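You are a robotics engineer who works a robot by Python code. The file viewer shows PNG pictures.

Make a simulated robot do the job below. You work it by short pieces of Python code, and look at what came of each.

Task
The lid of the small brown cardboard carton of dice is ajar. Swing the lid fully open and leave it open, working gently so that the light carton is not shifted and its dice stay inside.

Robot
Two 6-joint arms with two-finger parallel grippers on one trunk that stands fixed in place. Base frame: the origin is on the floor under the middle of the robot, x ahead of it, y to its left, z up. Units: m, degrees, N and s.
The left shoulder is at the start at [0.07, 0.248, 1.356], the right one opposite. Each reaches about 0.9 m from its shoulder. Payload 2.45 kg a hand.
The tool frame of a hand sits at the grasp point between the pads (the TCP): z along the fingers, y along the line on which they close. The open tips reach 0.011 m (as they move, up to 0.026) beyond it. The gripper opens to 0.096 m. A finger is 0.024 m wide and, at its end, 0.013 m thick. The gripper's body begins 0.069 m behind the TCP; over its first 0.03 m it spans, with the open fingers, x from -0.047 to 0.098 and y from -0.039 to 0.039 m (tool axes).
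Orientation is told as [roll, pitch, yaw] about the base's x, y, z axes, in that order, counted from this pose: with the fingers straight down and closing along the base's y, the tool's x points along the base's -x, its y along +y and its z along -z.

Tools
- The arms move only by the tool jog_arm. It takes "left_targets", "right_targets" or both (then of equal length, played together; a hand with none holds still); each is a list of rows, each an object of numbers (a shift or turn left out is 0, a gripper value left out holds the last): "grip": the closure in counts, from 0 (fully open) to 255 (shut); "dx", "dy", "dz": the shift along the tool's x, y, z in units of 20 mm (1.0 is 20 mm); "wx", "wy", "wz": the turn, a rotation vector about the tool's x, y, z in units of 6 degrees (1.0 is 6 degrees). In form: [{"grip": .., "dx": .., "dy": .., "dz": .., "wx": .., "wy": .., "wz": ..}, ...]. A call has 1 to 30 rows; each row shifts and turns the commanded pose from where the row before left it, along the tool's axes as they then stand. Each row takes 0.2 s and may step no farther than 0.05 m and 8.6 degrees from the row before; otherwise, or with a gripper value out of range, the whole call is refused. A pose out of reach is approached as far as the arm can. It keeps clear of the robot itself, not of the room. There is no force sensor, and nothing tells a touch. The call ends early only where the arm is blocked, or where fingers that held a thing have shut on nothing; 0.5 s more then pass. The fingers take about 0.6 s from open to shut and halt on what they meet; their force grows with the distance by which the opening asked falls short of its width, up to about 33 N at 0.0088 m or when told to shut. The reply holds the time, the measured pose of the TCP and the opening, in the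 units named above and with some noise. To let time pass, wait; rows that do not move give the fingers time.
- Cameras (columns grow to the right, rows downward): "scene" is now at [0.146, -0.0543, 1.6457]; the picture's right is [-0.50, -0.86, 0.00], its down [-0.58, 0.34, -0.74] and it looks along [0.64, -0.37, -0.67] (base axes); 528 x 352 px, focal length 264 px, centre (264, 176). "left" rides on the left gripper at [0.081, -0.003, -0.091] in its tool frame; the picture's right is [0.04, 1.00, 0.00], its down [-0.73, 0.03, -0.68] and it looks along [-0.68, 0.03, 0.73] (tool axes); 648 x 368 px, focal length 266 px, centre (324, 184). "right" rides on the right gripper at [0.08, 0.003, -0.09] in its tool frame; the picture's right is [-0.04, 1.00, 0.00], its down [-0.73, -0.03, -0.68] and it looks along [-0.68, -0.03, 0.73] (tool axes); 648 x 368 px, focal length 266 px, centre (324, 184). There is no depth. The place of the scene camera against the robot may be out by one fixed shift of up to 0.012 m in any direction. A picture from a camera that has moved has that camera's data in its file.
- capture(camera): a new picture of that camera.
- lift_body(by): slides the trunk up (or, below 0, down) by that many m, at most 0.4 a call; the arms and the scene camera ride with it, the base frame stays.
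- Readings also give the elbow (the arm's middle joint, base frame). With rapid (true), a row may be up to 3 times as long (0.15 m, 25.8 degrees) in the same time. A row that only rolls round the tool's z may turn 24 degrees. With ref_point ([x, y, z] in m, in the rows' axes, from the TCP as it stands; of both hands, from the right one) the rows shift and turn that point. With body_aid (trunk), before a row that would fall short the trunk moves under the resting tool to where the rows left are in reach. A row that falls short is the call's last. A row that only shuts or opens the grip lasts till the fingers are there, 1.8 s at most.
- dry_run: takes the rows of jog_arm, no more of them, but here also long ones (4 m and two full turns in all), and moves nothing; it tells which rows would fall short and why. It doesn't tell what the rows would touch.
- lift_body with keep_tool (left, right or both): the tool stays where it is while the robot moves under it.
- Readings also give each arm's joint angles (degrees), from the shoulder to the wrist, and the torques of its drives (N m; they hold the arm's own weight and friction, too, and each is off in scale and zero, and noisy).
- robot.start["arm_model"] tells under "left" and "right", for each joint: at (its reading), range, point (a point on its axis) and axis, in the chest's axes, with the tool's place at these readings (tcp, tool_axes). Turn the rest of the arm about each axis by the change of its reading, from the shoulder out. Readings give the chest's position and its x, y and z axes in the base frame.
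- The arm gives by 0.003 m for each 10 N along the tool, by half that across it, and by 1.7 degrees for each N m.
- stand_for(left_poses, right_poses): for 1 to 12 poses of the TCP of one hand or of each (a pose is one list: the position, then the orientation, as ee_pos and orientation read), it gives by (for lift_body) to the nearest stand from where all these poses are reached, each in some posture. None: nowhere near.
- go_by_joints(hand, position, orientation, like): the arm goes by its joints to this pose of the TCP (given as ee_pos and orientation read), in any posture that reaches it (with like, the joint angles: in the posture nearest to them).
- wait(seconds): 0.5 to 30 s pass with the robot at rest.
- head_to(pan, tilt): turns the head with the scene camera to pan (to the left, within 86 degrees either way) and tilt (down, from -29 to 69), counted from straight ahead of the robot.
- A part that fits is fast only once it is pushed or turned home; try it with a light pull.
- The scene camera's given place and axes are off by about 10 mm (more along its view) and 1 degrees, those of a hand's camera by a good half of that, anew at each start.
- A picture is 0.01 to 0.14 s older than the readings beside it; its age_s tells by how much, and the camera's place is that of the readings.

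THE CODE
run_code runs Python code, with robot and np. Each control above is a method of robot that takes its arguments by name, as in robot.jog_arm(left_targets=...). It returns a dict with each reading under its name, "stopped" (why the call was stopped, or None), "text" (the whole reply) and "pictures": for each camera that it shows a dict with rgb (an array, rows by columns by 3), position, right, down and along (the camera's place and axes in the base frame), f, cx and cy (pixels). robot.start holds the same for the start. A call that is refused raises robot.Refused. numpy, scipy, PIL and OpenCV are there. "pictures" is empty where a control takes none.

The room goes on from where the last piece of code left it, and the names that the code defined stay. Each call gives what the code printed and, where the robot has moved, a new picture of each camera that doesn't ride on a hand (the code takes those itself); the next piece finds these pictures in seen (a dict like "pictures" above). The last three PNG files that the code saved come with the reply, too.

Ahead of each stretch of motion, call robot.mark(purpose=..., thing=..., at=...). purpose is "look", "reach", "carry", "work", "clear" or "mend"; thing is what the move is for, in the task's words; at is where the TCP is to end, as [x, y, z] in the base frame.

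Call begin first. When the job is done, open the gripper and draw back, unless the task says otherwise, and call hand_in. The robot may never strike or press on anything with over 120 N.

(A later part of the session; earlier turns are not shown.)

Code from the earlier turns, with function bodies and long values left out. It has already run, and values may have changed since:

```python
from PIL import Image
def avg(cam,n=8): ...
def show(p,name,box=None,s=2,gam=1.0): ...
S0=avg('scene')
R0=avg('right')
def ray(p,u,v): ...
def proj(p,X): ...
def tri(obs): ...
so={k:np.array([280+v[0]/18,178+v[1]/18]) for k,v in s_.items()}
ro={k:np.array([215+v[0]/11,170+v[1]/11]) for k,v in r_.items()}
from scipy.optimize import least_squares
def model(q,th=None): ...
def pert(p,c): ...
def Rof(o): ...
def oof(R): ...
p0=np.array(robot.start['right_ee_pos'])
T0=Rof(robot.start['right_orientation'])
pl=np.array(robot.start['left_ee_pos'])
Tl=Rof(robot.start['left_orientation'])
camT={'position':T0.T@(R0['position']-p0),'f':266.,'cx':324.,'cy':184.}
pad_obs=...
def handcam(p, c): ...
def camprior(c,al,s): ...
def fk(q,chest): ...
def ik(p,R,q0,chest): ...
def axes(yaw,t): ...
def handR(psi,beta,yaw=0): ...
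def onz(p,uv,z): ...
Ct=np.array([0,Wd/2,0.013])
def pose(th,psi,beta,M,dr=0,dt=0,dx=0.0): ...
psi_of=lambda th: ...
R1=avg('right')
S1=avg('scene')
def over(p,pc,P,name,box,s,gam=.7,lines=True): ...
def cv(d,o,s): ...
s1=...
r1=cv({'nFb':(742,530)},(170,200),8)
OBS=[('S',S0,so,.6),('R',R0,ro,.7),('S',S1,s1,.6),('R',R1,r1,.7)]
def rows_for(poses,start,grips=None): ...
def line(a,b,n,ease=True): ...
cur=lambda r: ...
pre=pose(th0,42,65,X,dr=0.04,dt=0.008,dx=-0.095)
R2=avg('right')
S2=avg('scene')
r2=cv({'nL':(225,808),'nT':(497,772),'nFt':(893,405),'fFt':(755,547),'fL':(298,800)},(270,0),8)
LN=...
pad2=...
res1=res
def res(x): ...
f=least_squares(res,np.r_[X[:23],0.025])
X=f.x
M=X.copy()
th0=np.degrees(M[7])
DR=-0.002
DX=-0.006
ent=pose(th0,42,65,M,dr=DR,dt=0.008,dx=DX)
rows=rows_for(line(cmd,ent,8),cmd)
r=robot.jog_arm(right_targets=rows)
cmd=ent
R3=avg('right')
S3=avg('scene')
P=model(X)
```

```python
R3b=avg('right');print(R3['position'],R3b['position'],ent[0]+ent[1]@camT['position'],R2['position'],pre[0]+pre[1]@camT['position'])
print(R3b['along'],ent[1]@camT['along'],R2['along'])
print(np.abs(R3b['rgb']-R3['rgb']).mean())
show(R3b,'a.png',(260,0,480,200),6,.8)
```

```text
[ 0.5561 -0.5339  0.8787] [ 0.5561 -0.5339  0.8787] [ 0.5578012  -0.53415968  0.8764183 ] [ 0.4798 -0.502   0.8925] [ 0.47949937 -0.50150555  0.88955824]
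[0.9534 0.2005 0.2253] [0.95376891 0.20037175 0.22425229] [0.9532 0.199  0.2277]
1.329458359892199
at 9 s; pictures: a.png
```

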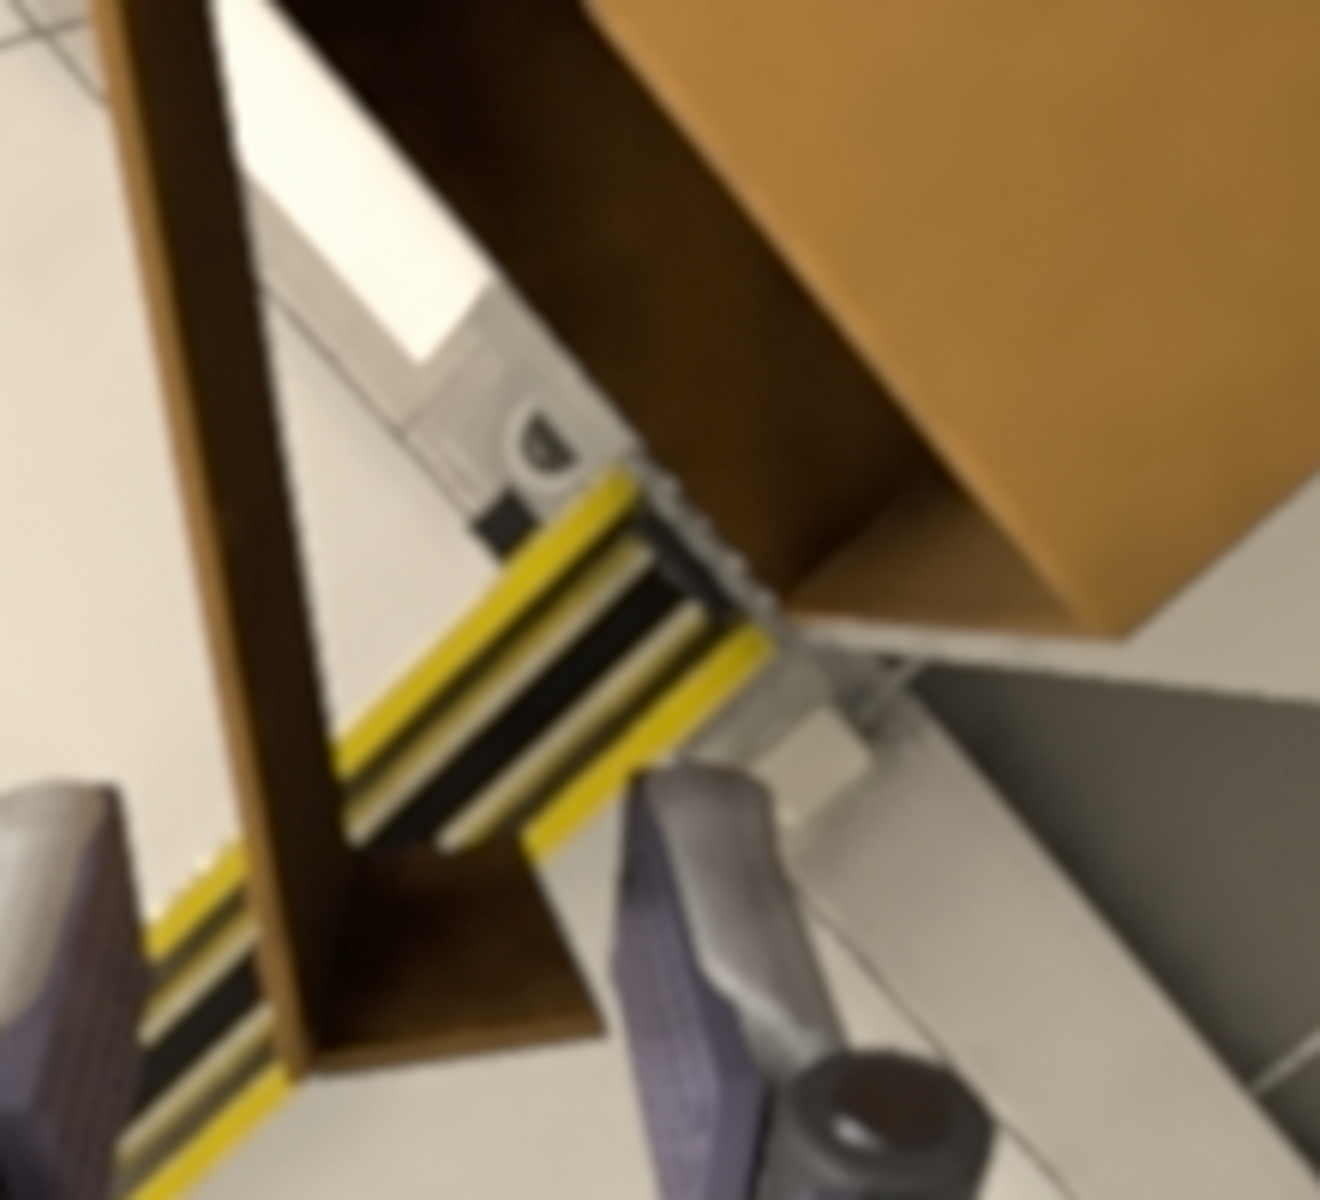

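```python
r3=cv({'nL':(292,1080),'nT':(608,1035),'nFt':(1125,642),'fFt':(782,618),'fT':(518,836)},(260,0),6)
c6=lambda u,v:(260+u/6,v/6)
VI=[('S',S0,so,.7,[]),('R',R0,{k:v for k,v in ro.items()},1.0,[]),('S',S1,s1,.7,[]),('R',R1,r1,1.,[]),
    ('R',R2,{k:v for k,v in r2.items() if k!='fL'},.7,[('nH2','nL',(270+72/8,0)),('nHt','nFt',(270+560/8,0)),('fHt','fFt',(270+305/8,0)),('nFt','nFb',(270+1320/8,0)),('fHt','fU',(270+183/8,0)),('fHt','fU',(270+305/8,760/8))]),
    ('R',R3b,r3,.7,[('nH2','nL',c6(88,0)),('nHt','nFt',c6(578,0)),('fHt','fFt',c6(268,0)),('nFt','nFb',c6(1320,470)),('fHt','fU',c6(212,0)),('fHt','fU',c6(335,740))])]
def model2(q,th=None):
    P=model(q,th);t=q[7] if th is None else th
    ex,er,et=axes(q[3],np.degrees(t));tk=0.0018
    for n in 'nf':
        P[n+'U']=P[n+'L'].copy();P[n+'H2']=P[n+'Ht']+et*tk;P[n+'L']=P[n+'L']+et*tk
    return P
def ld(pc,A,B,uv):
    A=proj(pc,A);B=proj(pc,B);d=(B-A)/np.linalg.norm(B-A);e=np.array(uv)-A;return d[0]*e[1]-d[1]*e[0]
def res(x):
    P=model2(x);ct=pert(camT,x[16:22]);r=[];a=pert(S0,x[10:16])
    for i,(c,p,o,sg,ln) in enumerate(VI):
        nz=x[24+6*i:30+6*i];r+=[nz[:3]/.001,nz[3:]/.002]
        pc=pert(pert(p,x[10:16]) if c=='S' else handcam(p,x[16:22]),nz)
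        r+=[(proj(pc,P[k])-o[k])/sg for k in o]+[[ld(pc,P[u],P[v],uv)/.7] for u,v,uv in ln]
    r+=[(proj(ct,[k[0]*0.0113,k[1]*0.048,0.011-k[2]*x[22]])-v)/1.5 for k,v in pad_obs.items()]
    r+=[(proj(ct,[k[0]*0.0113,k[1]*0.0223,x[23]-k[2]*x[22]])-v)/1.5 for k,v in pad2.items()]
    r+=[(proj(a,p0+T0@[0.011,-0.048,0.011])-(364.3,242.6))/1.5,(proj(a,p0+T0@[0.011,0.058,0.011])-(332.1,263.1))/1.5,(proj(a,pl+Tl@[0.011,-0.048,0.011])-(74,269.3))/2]
    return np.concatenate(r+[camprior(x[10:16],S0['along'],1),camprior(x[16:22],camT['along'],.6)])
f=least_squares(res,np.r_[X[:24],np.zeros(36)]); X=f.x; print(X[:24].round(4),f.cost);print(X[24:].reshape(-1,6).round(4));print(np.sqrt(np.diag(np.linalg.inv(f.jac.T@f.jac)))[:24].round(4));print(f.fun.round(1))
over(R3b,pert(handcam(R3b,X[16:22]),X[-6:]),model2(X),'a.png',(200,0,480,240),4)
```

```text
[ 0.6989 -0.5982  0.8482 -0.0048  0.0931  0.0969  0.067   0.6078  0.1     0.0206  0.0028  0.0034  0.0099  0.0269 -0.0153 -0.0071  0.0053 -0.0002
 -0.0073 -0.0029 -0.0069 -0.004   0.0425  0.0246] 58.72362412102222
[[-0.     -0.     -0.      0.0003  0.0002 -0.0002]
 [ 0.0003 -0.      0.0008 -0.0002 -0.0011  0.0001]
 [ 0.0001 -0.0002  0.0001 -0.0003 -0.0003 -0.0004]
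 [ 0.0003  0.0002  0.0004  0.     -0.0008  0.0005]
 [ 0.0004 -0.0004 -0.0013 -0.0003  0.0009 -0.0002]
 [-0.001   0.0005  0.      0.0011  0.0002  0.0004]]
[0.002  0.0012 0.0009 0.0047 0.0011 0.001  0.0015 0.0043 0.001  0.0004 0.0042 0.0048 0.0045 0.0052 0.0055 0.0049 0.0005 0.0004 0.0008 0.0029 0.0034
 0.0025 0.0006 0.0005]
[-0.  -0.  -0.   0.1  0.1 -0.1  0.1  0.1 -1.   0.1  0.1  0.5 -0.1  0.   0.5 -0.5 -0.3  0.3  0.1  1.1  0.3 -1.1  0.1  0.1  0.2 -0.8  0.1  0.3  0.3
 -0.   0.8 -0.1 -0.6  0.1  0.4  0.1  0.4 -0.8 -2.4 -0.5  0.6  1.   0.5 -1.5  0.1  1.7  0.4 -0.5 -0.1  1.1  0.3  0.4  0.1 -0.2  0.1 -0.2 -0.1 -0.2
  0.   0.9  1.  -0.4  0.5  0.1 -0.1 -0.3 -0.1 -0.3 -0.4  0.1 -1.  -0.   0.1 -0.3  0.3 -1.3 -0.   1.2  0.3  0.2  0.4  0.  -0.4  0.2  0.4  0.7  0.4
 -0.4 -1.3 -0.1  0.5 -0.1 -0.6  0.4 -0.7 -1.3  1.2  1.5 -0.9 -1.1  0.4  0.5 -1.7  0.7  0.8  1.7 -1.   0.5  0.   0.5  0.1  0.2 -0.4  0.8  0.4  0.1
 -2.7  1.6  1.  -0.   0.6 -0.5 -0.4  3.3 -1.5  0.4  0.3  0.5 -0.7 -0.3 -1.1 -0.9  0.5  0.2  0.9  0.7  0.9 -0.7  1.1 -1.4 -0.6  0.2 -0.3 -0.1  0.3
 -0.6 -0.8  1.1  1.7 -0.3  1.8  0.9 -0.1 -0.8  0.1  0.4 -2.8  0.4 -1.6  0.4 -0.1  0.2 -0.2  0.1 -0.9 -0.3  1.   0.2  0.8 -0.3  2.2 -1.3 -0.6 -0.2
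 -0.1 -0.2 -0.8 -0.4 -1.  -0.6]
at 9 s; pictures: a.png
```

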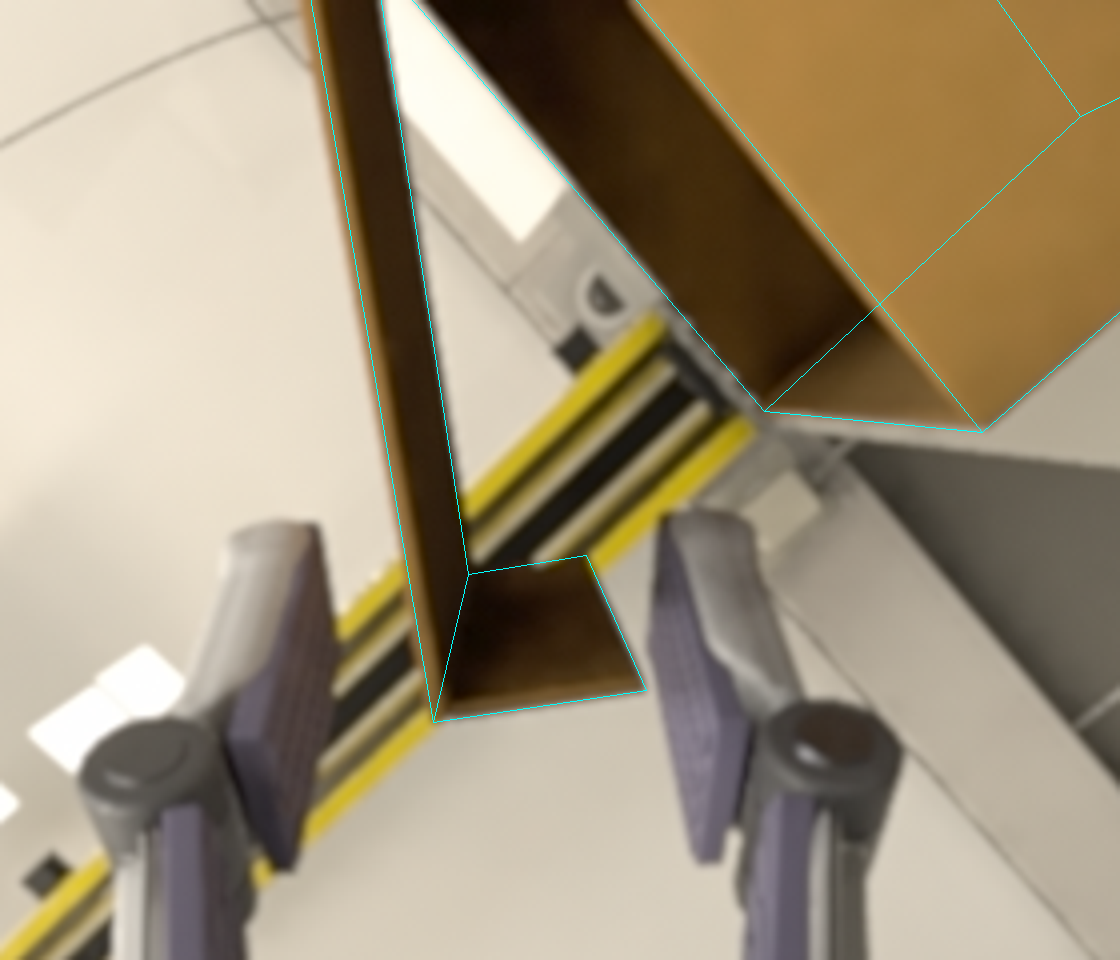

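```python
M=X[:10].copy();M[2]-=0.002   # readings lie 2 mm over my commanded chain
th0=np.degrees(M[7]);ex,er,et=axes(M[3],th0);C=cmd[0]+cmd[1]@Ct-M[:3]
DR=C@er-M[8];DT=-C@et-M[9];DX=C@ex;print(DR,DT,DX)
ths=th0-np.degrees(DT/M[8])
psi_of=lambda th: np.interp(th,[ths,60,90,120,150,180],[42,62,86,106,118,120])
def arc(a,b,n,beta=lambda t:65):
    o=[]
    for s in np.linspace(0,1,n+1)[1:]:
        s=0.45*s+0.55*(3*s*s-2*s**3);t=a+(b-a)*s;o.append(pose(t,psi_of(t),beta(t),M,dr=DR,dx=DX))
    return o
ps=arc(ths,80,14);rows=rows_for(ps,cmd);print(np.round([list(x.values()) for x in rows[:3]],2))
robot.mark(purpose="work",thing="lid of the small brown cardboard carton",at=ps[-1][0].round(3).tolist())
r=robot.jog_arm(right_targets=rows);cmd=ps[-1];print(r['stopped'],r['right_ee_pos'],cmd[0],r['right_orientation'],oof(cmd[1]),r['right_joint angles'])
def look(th):
    Rp=avg('right');Sp=avg('scene');P=model2(X,np.radians(th))
    over(Rp,handcam(Rp,X[16:22]),P,'a.png',(150,0,648,260),3)
    over(Sp,pert(Sp,X[10:16]),P,'b.png',(275,115,375,215),9,lines=False)
    return Rp,Sp
R4,S4=look(80)
```

```text
0.0004090969378078013 0.005589539549942207 -0.012835183986928775
[[ 0.03 -0.18  0.02 -0.12 -0.03  0.2 ]
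 [-0.04 -0.23 -0.02 -0.13 -0.    0.28]
 [-0.04 -0.28 -0.02 -0.16  0.    0.34]]
None [0.6734, -0.5809, 0.9533] [ 0.67437013 -0.58122699  0.9515506 ] [-27.1, -62.4, 24.0] [-26.70018609 -62.43702594  23.75551708] [125.8, 50.0, 0.0, 90.1, -39.1, 30.5, -20.4]
at 13 s; pictures: scene, a.png, b.png
```

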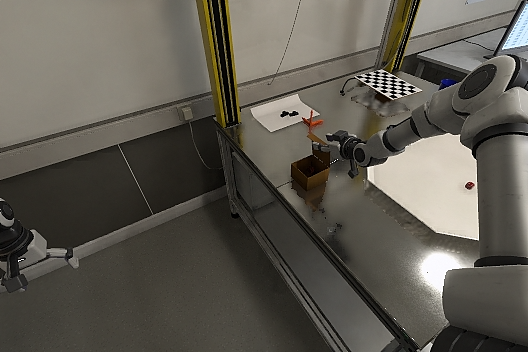

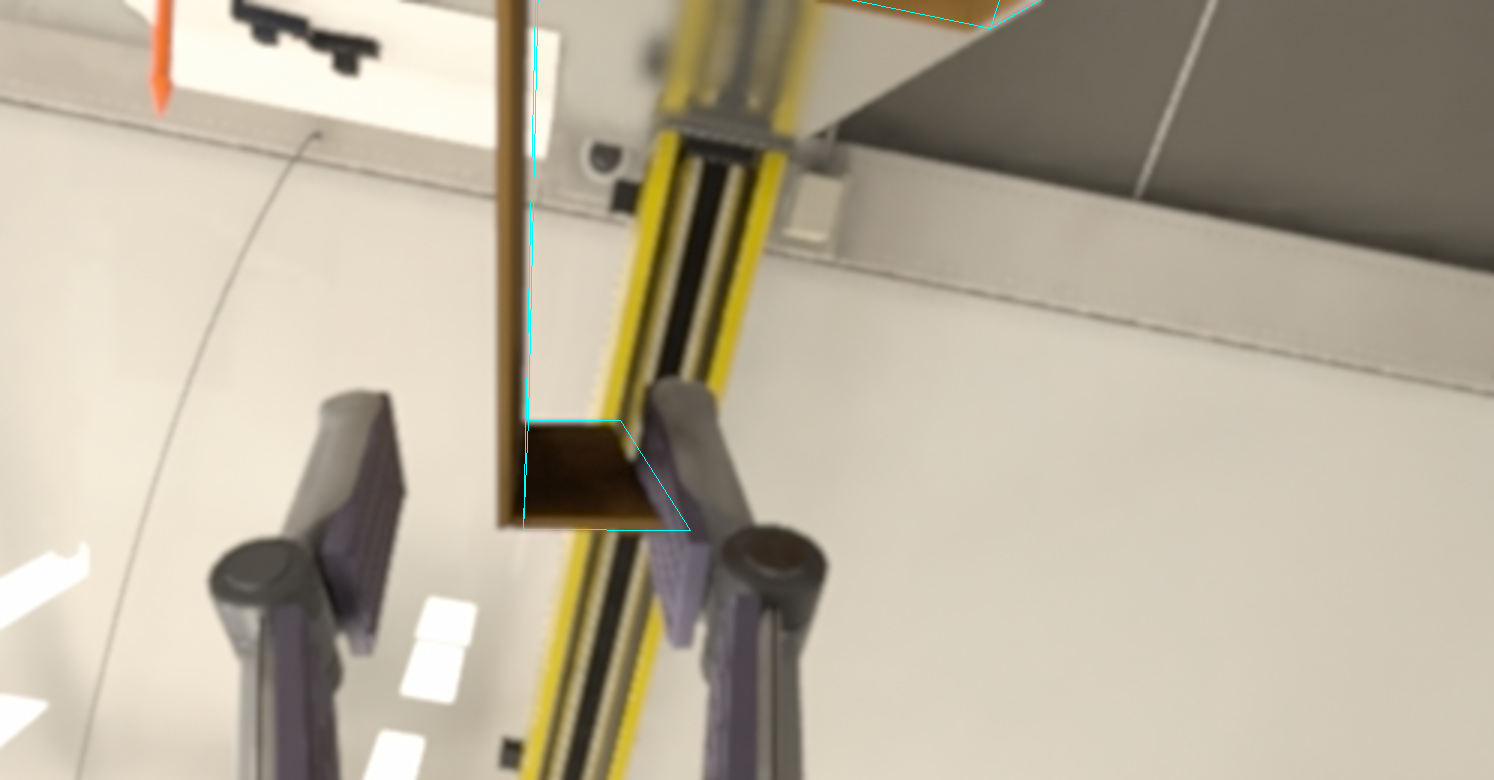

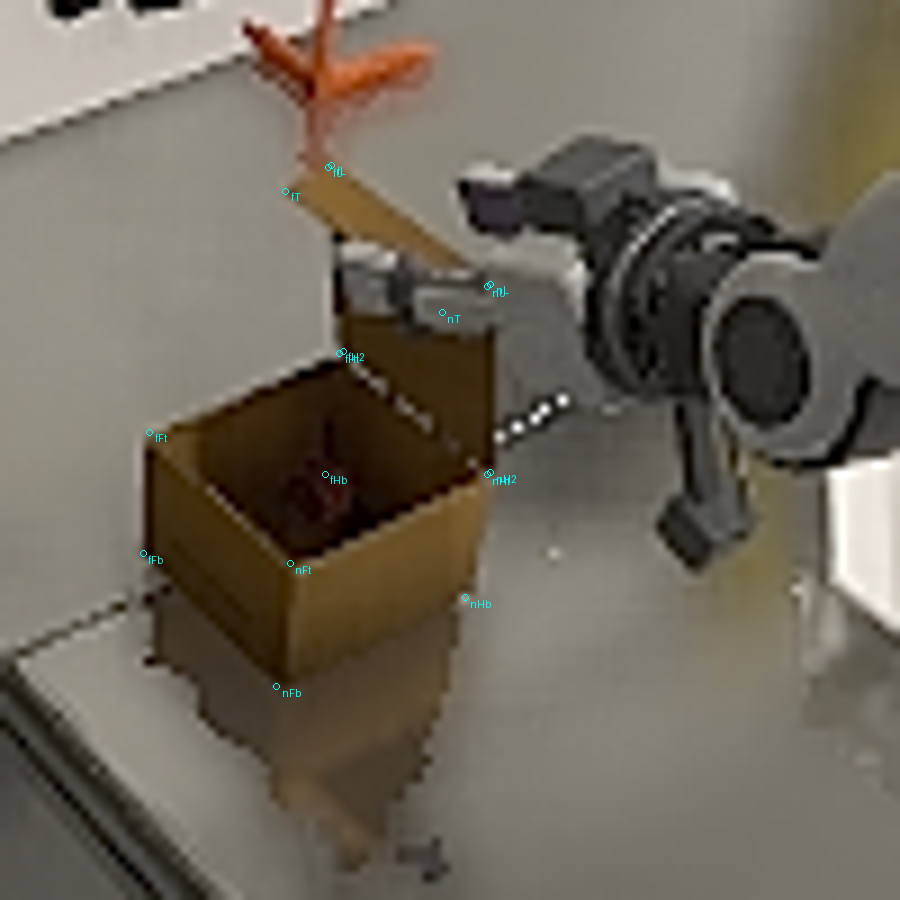

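```python
from scipy import ndimage as ndi
def reg(A,B,box,sg=0.8):
    a=ndi.gaussian_filter(np.asarray(A['rgb'],float),(sg,sg,0));b=ndi.gaussian_filter(np.asarray(B['rgb'],float),(sg,sg,0))
    v,u=np.mgrid[box[1]:box[3],box[0]:box[2]]
    def rr(x): return np.concatenate([(ndi.map_coordinates(b[...,c],[v+x[1],u+x[0]],order=1)*x[2]+x[3]-a[v,u,c]).ravel() for c in range(3)])
    s=least_squares(rr,[.1,.1,1,0],diff_step=1e-3);return s.x[:2].round(2),round(float(np.sqrt(np.mean(s.fun**2))),1)
for nm,bx in dict(paper=(245,92,300,135),edge=(255,170,285,200),post=(210,100,245,135),fFt=(287,161,295,176),nFb=(300,183,314,194),nHb=(320,172,331,186)).items():
    print(nm,reg(S1,S2,bx),reg(S1,S3,bx),reg(S1,S4,bx))
ims=[show(p,'t.png',(282,142,337,215),10,.7) for p in(S1,S4)]
o=Image.new('RGB',(1100,730));[o.paste(im,(550*i,0)) for i,im in enumerate(ims)];o.save('a.png')
import os;os.remove('t.png')
show(R4,'b.png',(290,0,520,200),5,.8)
```

```text
paper (array([ 0.09, -0.1 ]), 1.7) (array([ 0.11, -0.15]), 1.9) (array([-0.05, -0.13]), 1.9)
edge (array([0.12, 0.02]), 1.3) (array([0.13, 0.03]), 1.4) (array([ 0.  , -0.03]), 0.8)
post (array([ 0.06, -0.14]), 2.6) (array([ 0.06, -0.17]), 2.7) (array([-0.03, -0.07]), 2.2)
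fFt (array([ 0.16, -0.01]), 2.1) (array([ 0.19, -0.04]), 2.6) (array([0.22, 0.38]), 7.5)
nFb (array([0.09, 0.51]), 12.2) (array([-0.27,  0.52]), 6.9) (array([ 0.6 , -0.26]), 4.2)
nHb (array([0.67, 0.64]), 25.0) (array([0.17, 3.7 ]), 24.5) (array([-0.29, -0.03]), 6.2)
at 13 s; pictures: a.png, b.png
```

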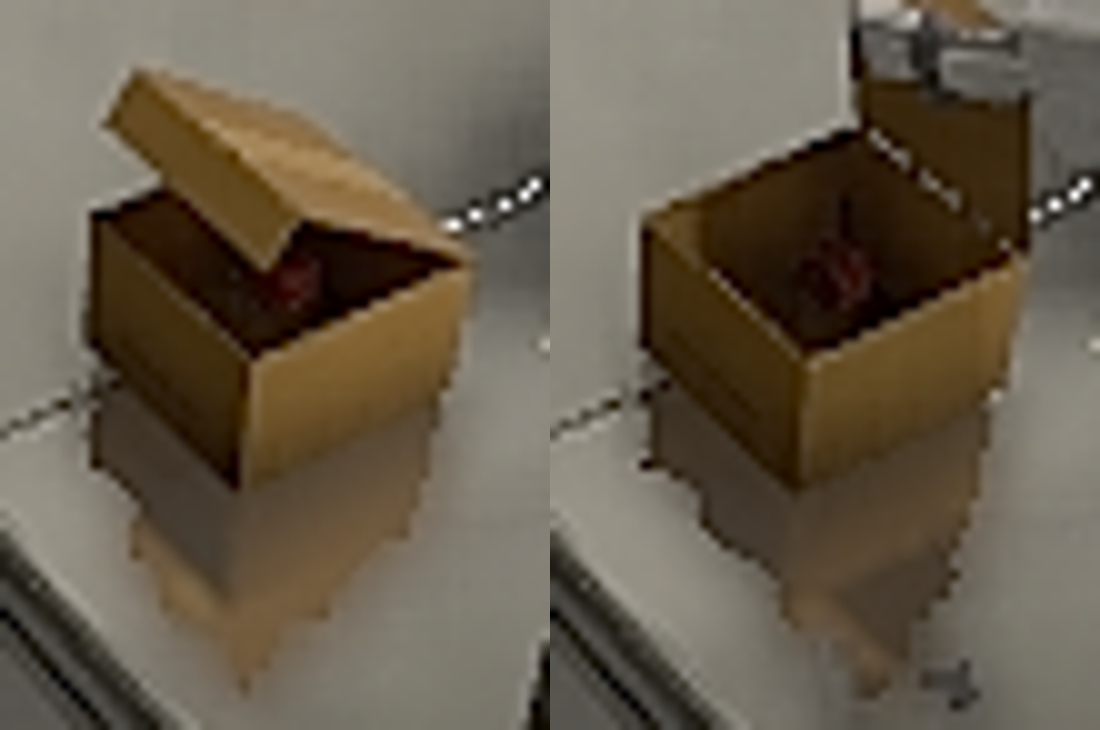

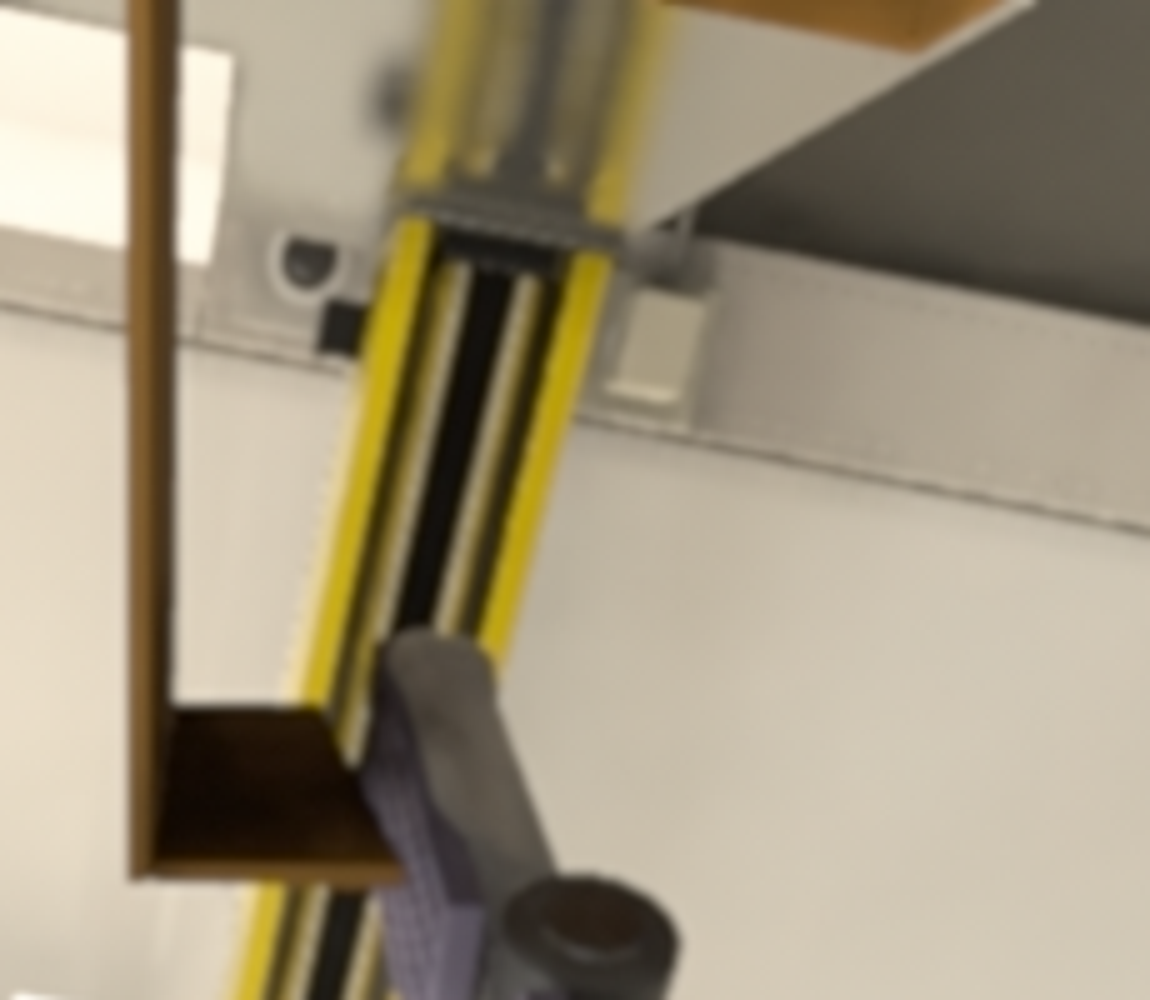

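```python
def fitpose(p,o,ln,th):
    def rr(y):
        q=X.copy();q[0]+=y[0];q[1]+=y[1];q[3]+=y[2];P=model2(q,y[3]);pc=pert(handcam(p,X[16:22]),y[4:])
        return np.concatenate([(proj(pc,P[k])-o[k])/.7 for k in o]+[[ld(pc,P[u],P[v],uv)/.7] for u,v,uv in ln]+[y[4:7]/.001,y[7:]/.002,y[:2]/.005])
    s=least_squares(rr,np.r_[0,0,0,np.radians(th),np.zeros(6)])
    print('shift mm',(s.x[:2]*1000).round(1),'yaw',np.degrees(s.x[2]).round(2),'lid',np.degrees(s.x[3]).round(1),s.fun.round(1))
c5=lambda u,v:(290+u/5,v/5)
fitpose(R4,cv({'nL':(130,882),'fU':(174,706),'fT':(322,706),'fFt':(915,55)},(290,0),5),[('nH2','nL',c5(127,0)),('fHt','fU',c5(178,0)),('fHt','fFt',c5(660,0)),('fFt','nFt',c5(1015,0))],80)
```

```text
shift mm [ 1.7 -3.1] yaw 0.39 lid 79.7 [ 1.2 -0.3  0.5 -0.7 -2.1 -0.7  1.8  0.3 -0.7 -0.8 -0.8 -0.2 -0.1  0.1 -1.   0.3  0.4  0.   0.3 -0.6]
at 13 s; pictures: none, as the robot has not moved
```

```python
def swing(a,b,n,beta=lambda t:65):
    global cmd,r
    ps=arc(a,b,n,beta);rows=rows_for(ps,cmd)
    robot.mark(purpose="work",thing="lid of the small brown cardboard carton",at=ps[-1][0].round(3).tolist())
    r=robot.jog_arm(right_targets=rows);cmd=ps[-1];print(r['stopped'],r['right_ee_pos'],cmd[0].round(4),r['right_joint angles'])
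BX=dict(paper=(245,92,300,125),edge=(255,170,285,200),fFt=(287,161,297,176),nFt=(302,173,314,183),nFb=(300,183,314,194),nHb=(320,172,331,186))
def cmp(A,B):
    for nm,bx in BX.items(): print(nm,reg(A,B,bx))
swing(80,102,8)
R5,S5=look(102);cmp(S4,S5)
```

```text
None [0.6717, -0.6202, 0.9541] [ 0.6742 -0.6216  0.9526] [124.6, 54.4, 0.0, 79.7, -74.5, 26.3, 25.7]
paper (array([ 0.  , -0.02]), 1.1)
edge (array([0.  , 0.06]), 0.9)
fFt (array([-0.08,  0.11]), 4.1)
nFt (array([ 0.31, -0.06]), 3.8)
nFb (array([-0.12, -0.  ]), 1.9)
nHb (array([0.27, 0.27]), 3.6)
at 14 s; pictures: scene, a.png, b.png
```

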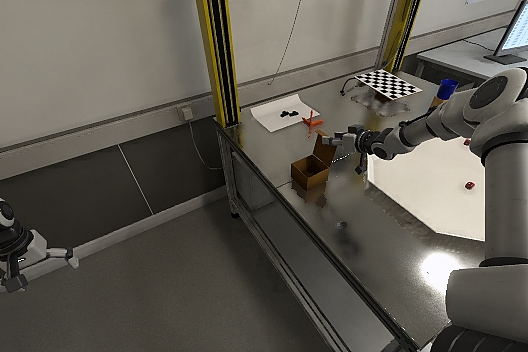

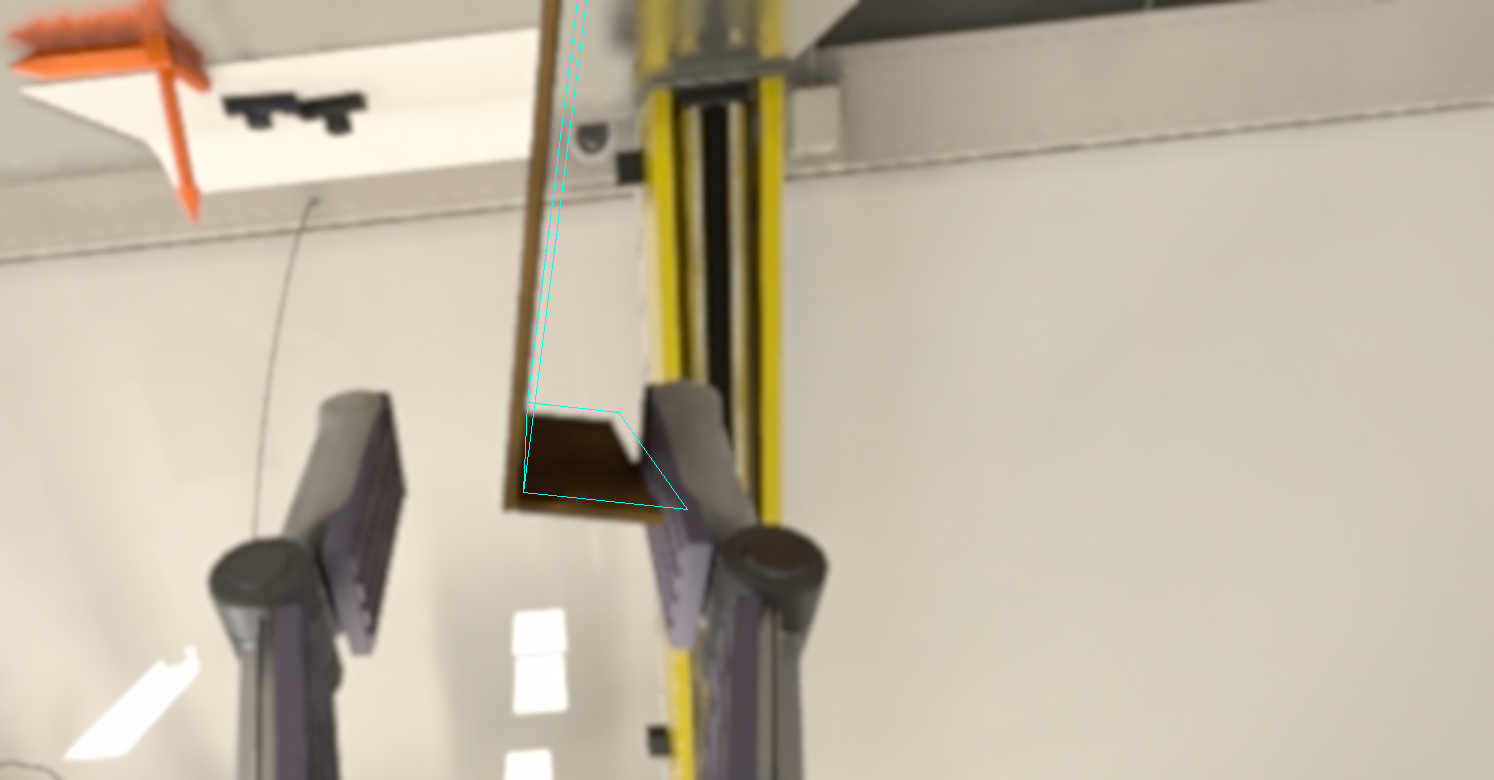

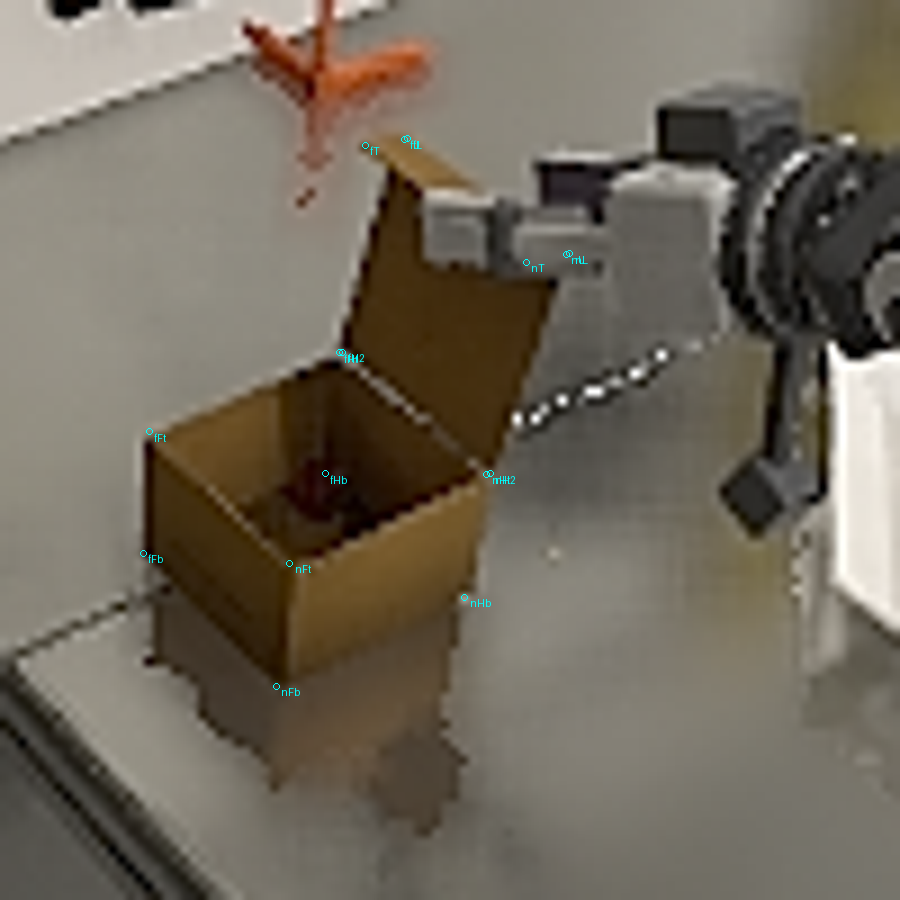

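```python
def lidline(p,rowsv=None):
    a=np.asarray(p['rgb'],float);pc=handcam(p,X[16:22]);xn=X[0]-X[4]/2;pts=[]
    br=(a[...,0]>1.45*a[...,2])&(a[...,0]<170)&(a[...,1]<0.88*a[...,0])&(a[...,1]>0.5*a[...,0])
    for v in range(4,150,2):
        us=np.where(br[v,295:470])[0]
        if len(us)==0: continue
        u=us[0]+295;g=a[v,u-5:u+3,2];d=-np.diff(g).clip(None,0)
        if d.sum()<40: continue
        ue=u-5+1+(d*np.arange(len(d))).sum()/d.sum();dd=ray(pc,ue,v+.5);pts.append((pc['position']+dd*(xn-pc['position'][0])/dd[0])[1:])
    pts=np.array(pts);k=np.ones(len(pts),bool)
    for it in range(6):
        c=pts[k].mean(0);d=np.linalg.svd(pts[k]-c)[2][0]
        if d@(c-X[1:3])<0:d=-d
        n=np.array([-d[1],d[0]]);e=np.abs((pts-c)@n);k=e<max(2*np.median(e),2e-4)
    print('lid angle %.1f, offset at hinge %.1f mm, n=%d'%(np.degrees(np.arctan2(d[1],d[0]))%360,1000*(c-X[1:3])@n,k.sum()))
lidline(R4);lidline(R5)
def rehinge(dy,dz,th):
    # move the arc's centre, keeping the present contact point
    global DR
    M[1]+=dy;M[2]+=dz;ex,er,et=axes(M[3],th);C=cmd[0]+cmd[1]@Ct-M[:3];DR=C@er-M[8];M[9]=-C@et;print(DR,M[9])
rehinge(-0.0025,0.0005,102)
swing(102,111,4)
R6,S6=look(111);cmp(S5,S6);lidline(R6)
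```

```text
lid angle 80.3, offset at hinge 4.7 mm, n=71
lid angle 100.8, offset at hinge 6.3 mm, n=73
-0.0005997501004984113 0.022974014987441876
None [0.6724, -0.6362, 0.9523] [ 0.6741 -0.6379  0.9492] [121.6, 54.7, 0.0, 73.9, -87.2, 29.9, 44.8]
paper (array([-0.  , -0.01]), 0.9)
edge (array([0.01, 0.02]), 0.7)
fFt (array([-0.  ,  0.04]), 0.6)
nFt (array([ 0.67, -0.76]), 6.9)
nFb (array([-0.  ,  0.05]), 0.7)
nHb (array([0.04, 0.31]), 2.2)
lid angle 109.8, offset at hinge 4.6 mm, n=64
at 16 s; pictures: scene, a.png, b.png
```

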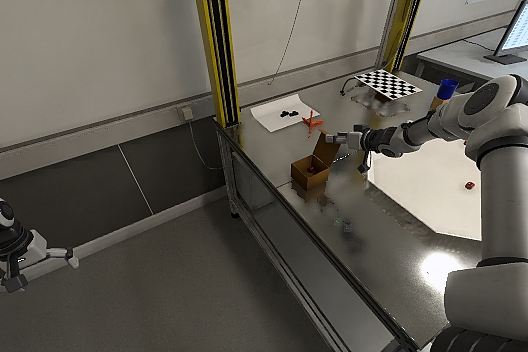

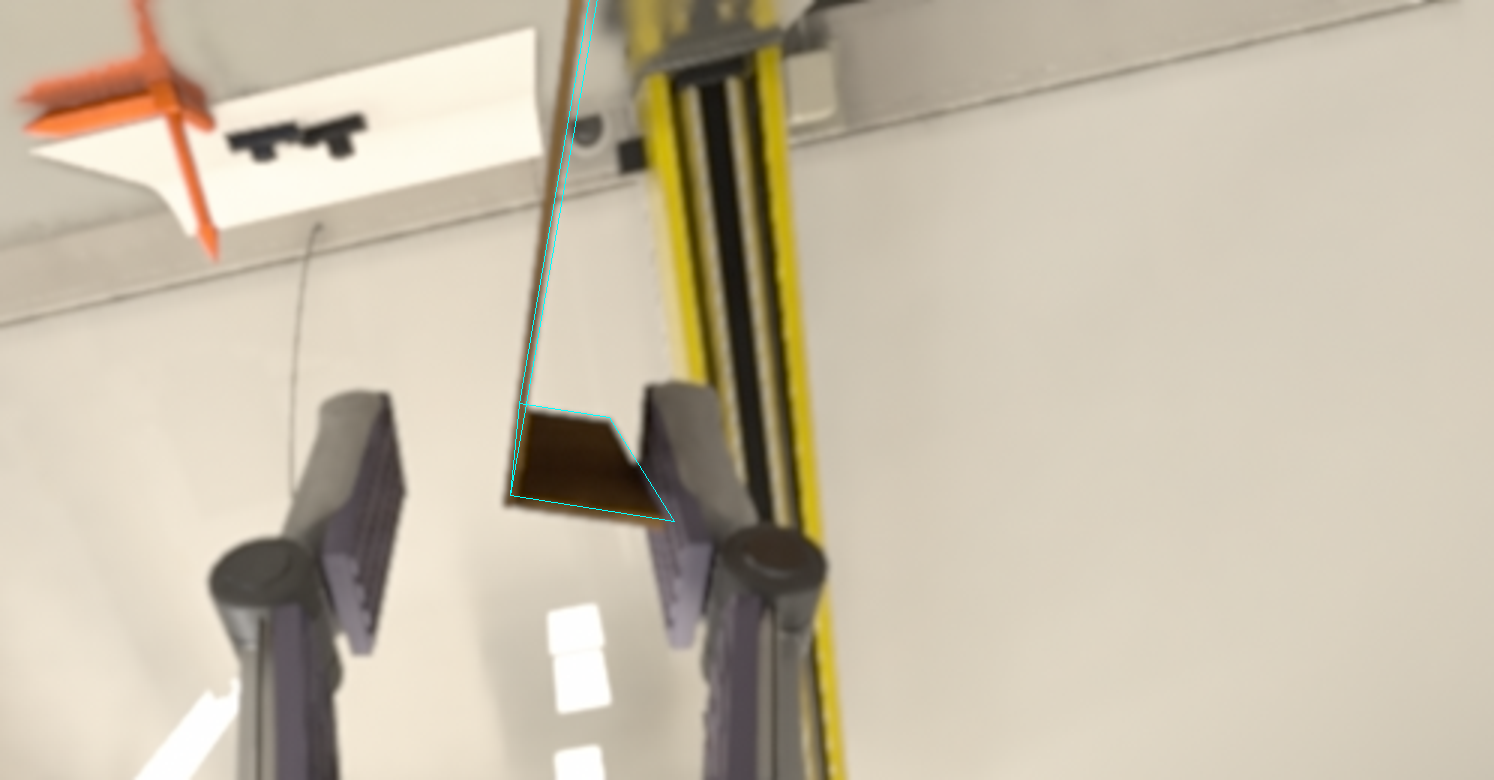

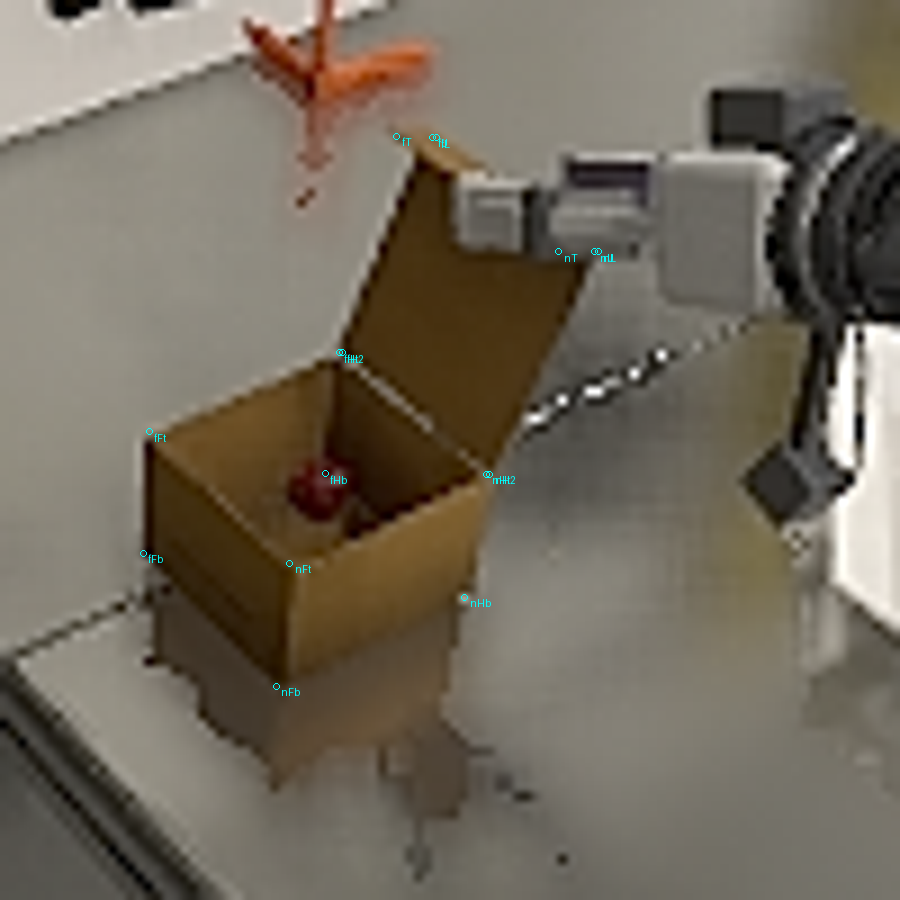

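```python
swing(111,119,4)
R7,S7=look(119);cmp(S6,S7);lidline(R7)
```

```text
None [0.673, -0.6512, 0.9486] [ 0.674  -0.6518  0.9441] [117.9, 54.5, 0.0, 68.3, -93.8, 34.3, 58.0]
paper (array([0.01, 0.01]), 0.9)
edge (array([ 0.  , -0.01]), 0.8)
fFt (array([ 0.02, -0.05]), 1.0)
nFt (array([ 0.06, -0.14]), 1.6)
nFb (array([0.07, 0.08]), 0.8)
nHb (array([-0.06,  0.04]), 1.1)
lid angle 118.2, offset at hinge 3.9 mm, n=71
at 17 s; pictures: scene, a.png, b.png
```

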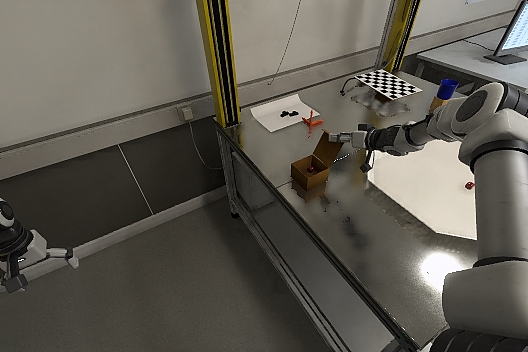

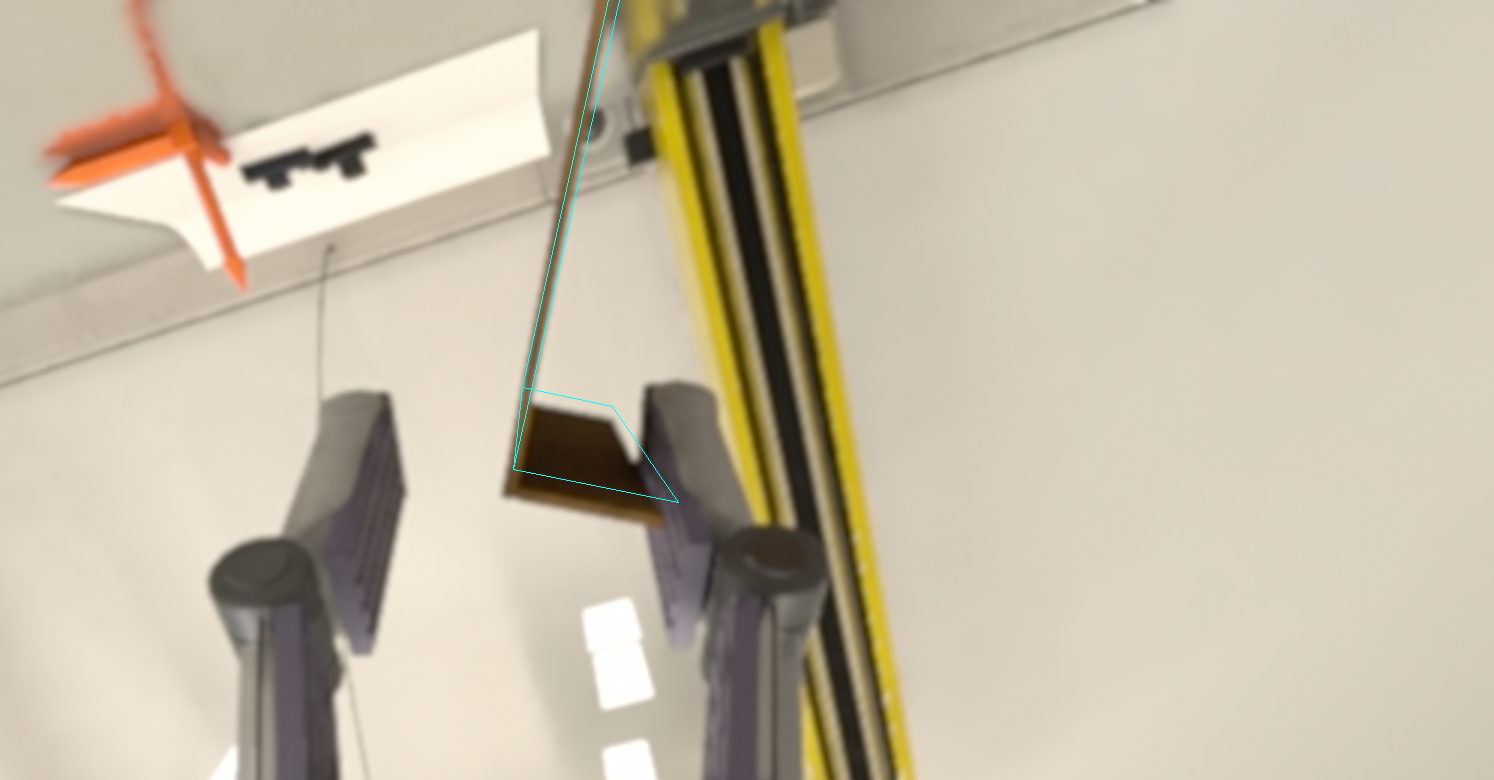

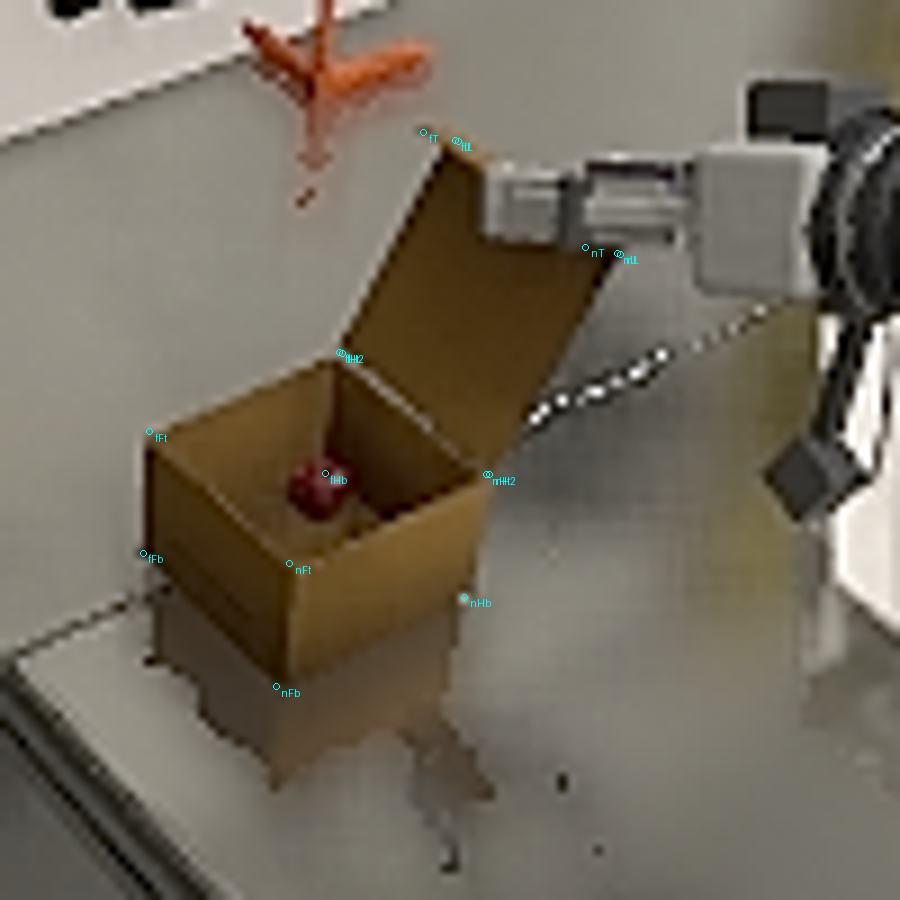

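```python
swing(119,127,4)
R8,S8=look(127);cmp(S7,S8);lidline(R8)
```

```text
None [0.6737, -0.6635, 0.9403] [ 0.674  -0.6651  0.9379] [114.1, 54.2, 0.0, 63.2, -96.9, 38.6, 65.9]
paper (array([-0.03,  0.01]), 0.7)
edge (array([-0.04,  0.05]), 1.0)
fFt (array([-0.03,  0.08]), 1.2)
nFt (array([-0.07,  0.05]), 0.9)
nFb (array([-0.06, -0.11]), 0.6)
nHb (array([-0.12,  0.  ]), 1.8)
lid angle 124.8, offset at hinge 6.0 mm, n=61
at 18 s; pictures: scene, a.png, b.png
```

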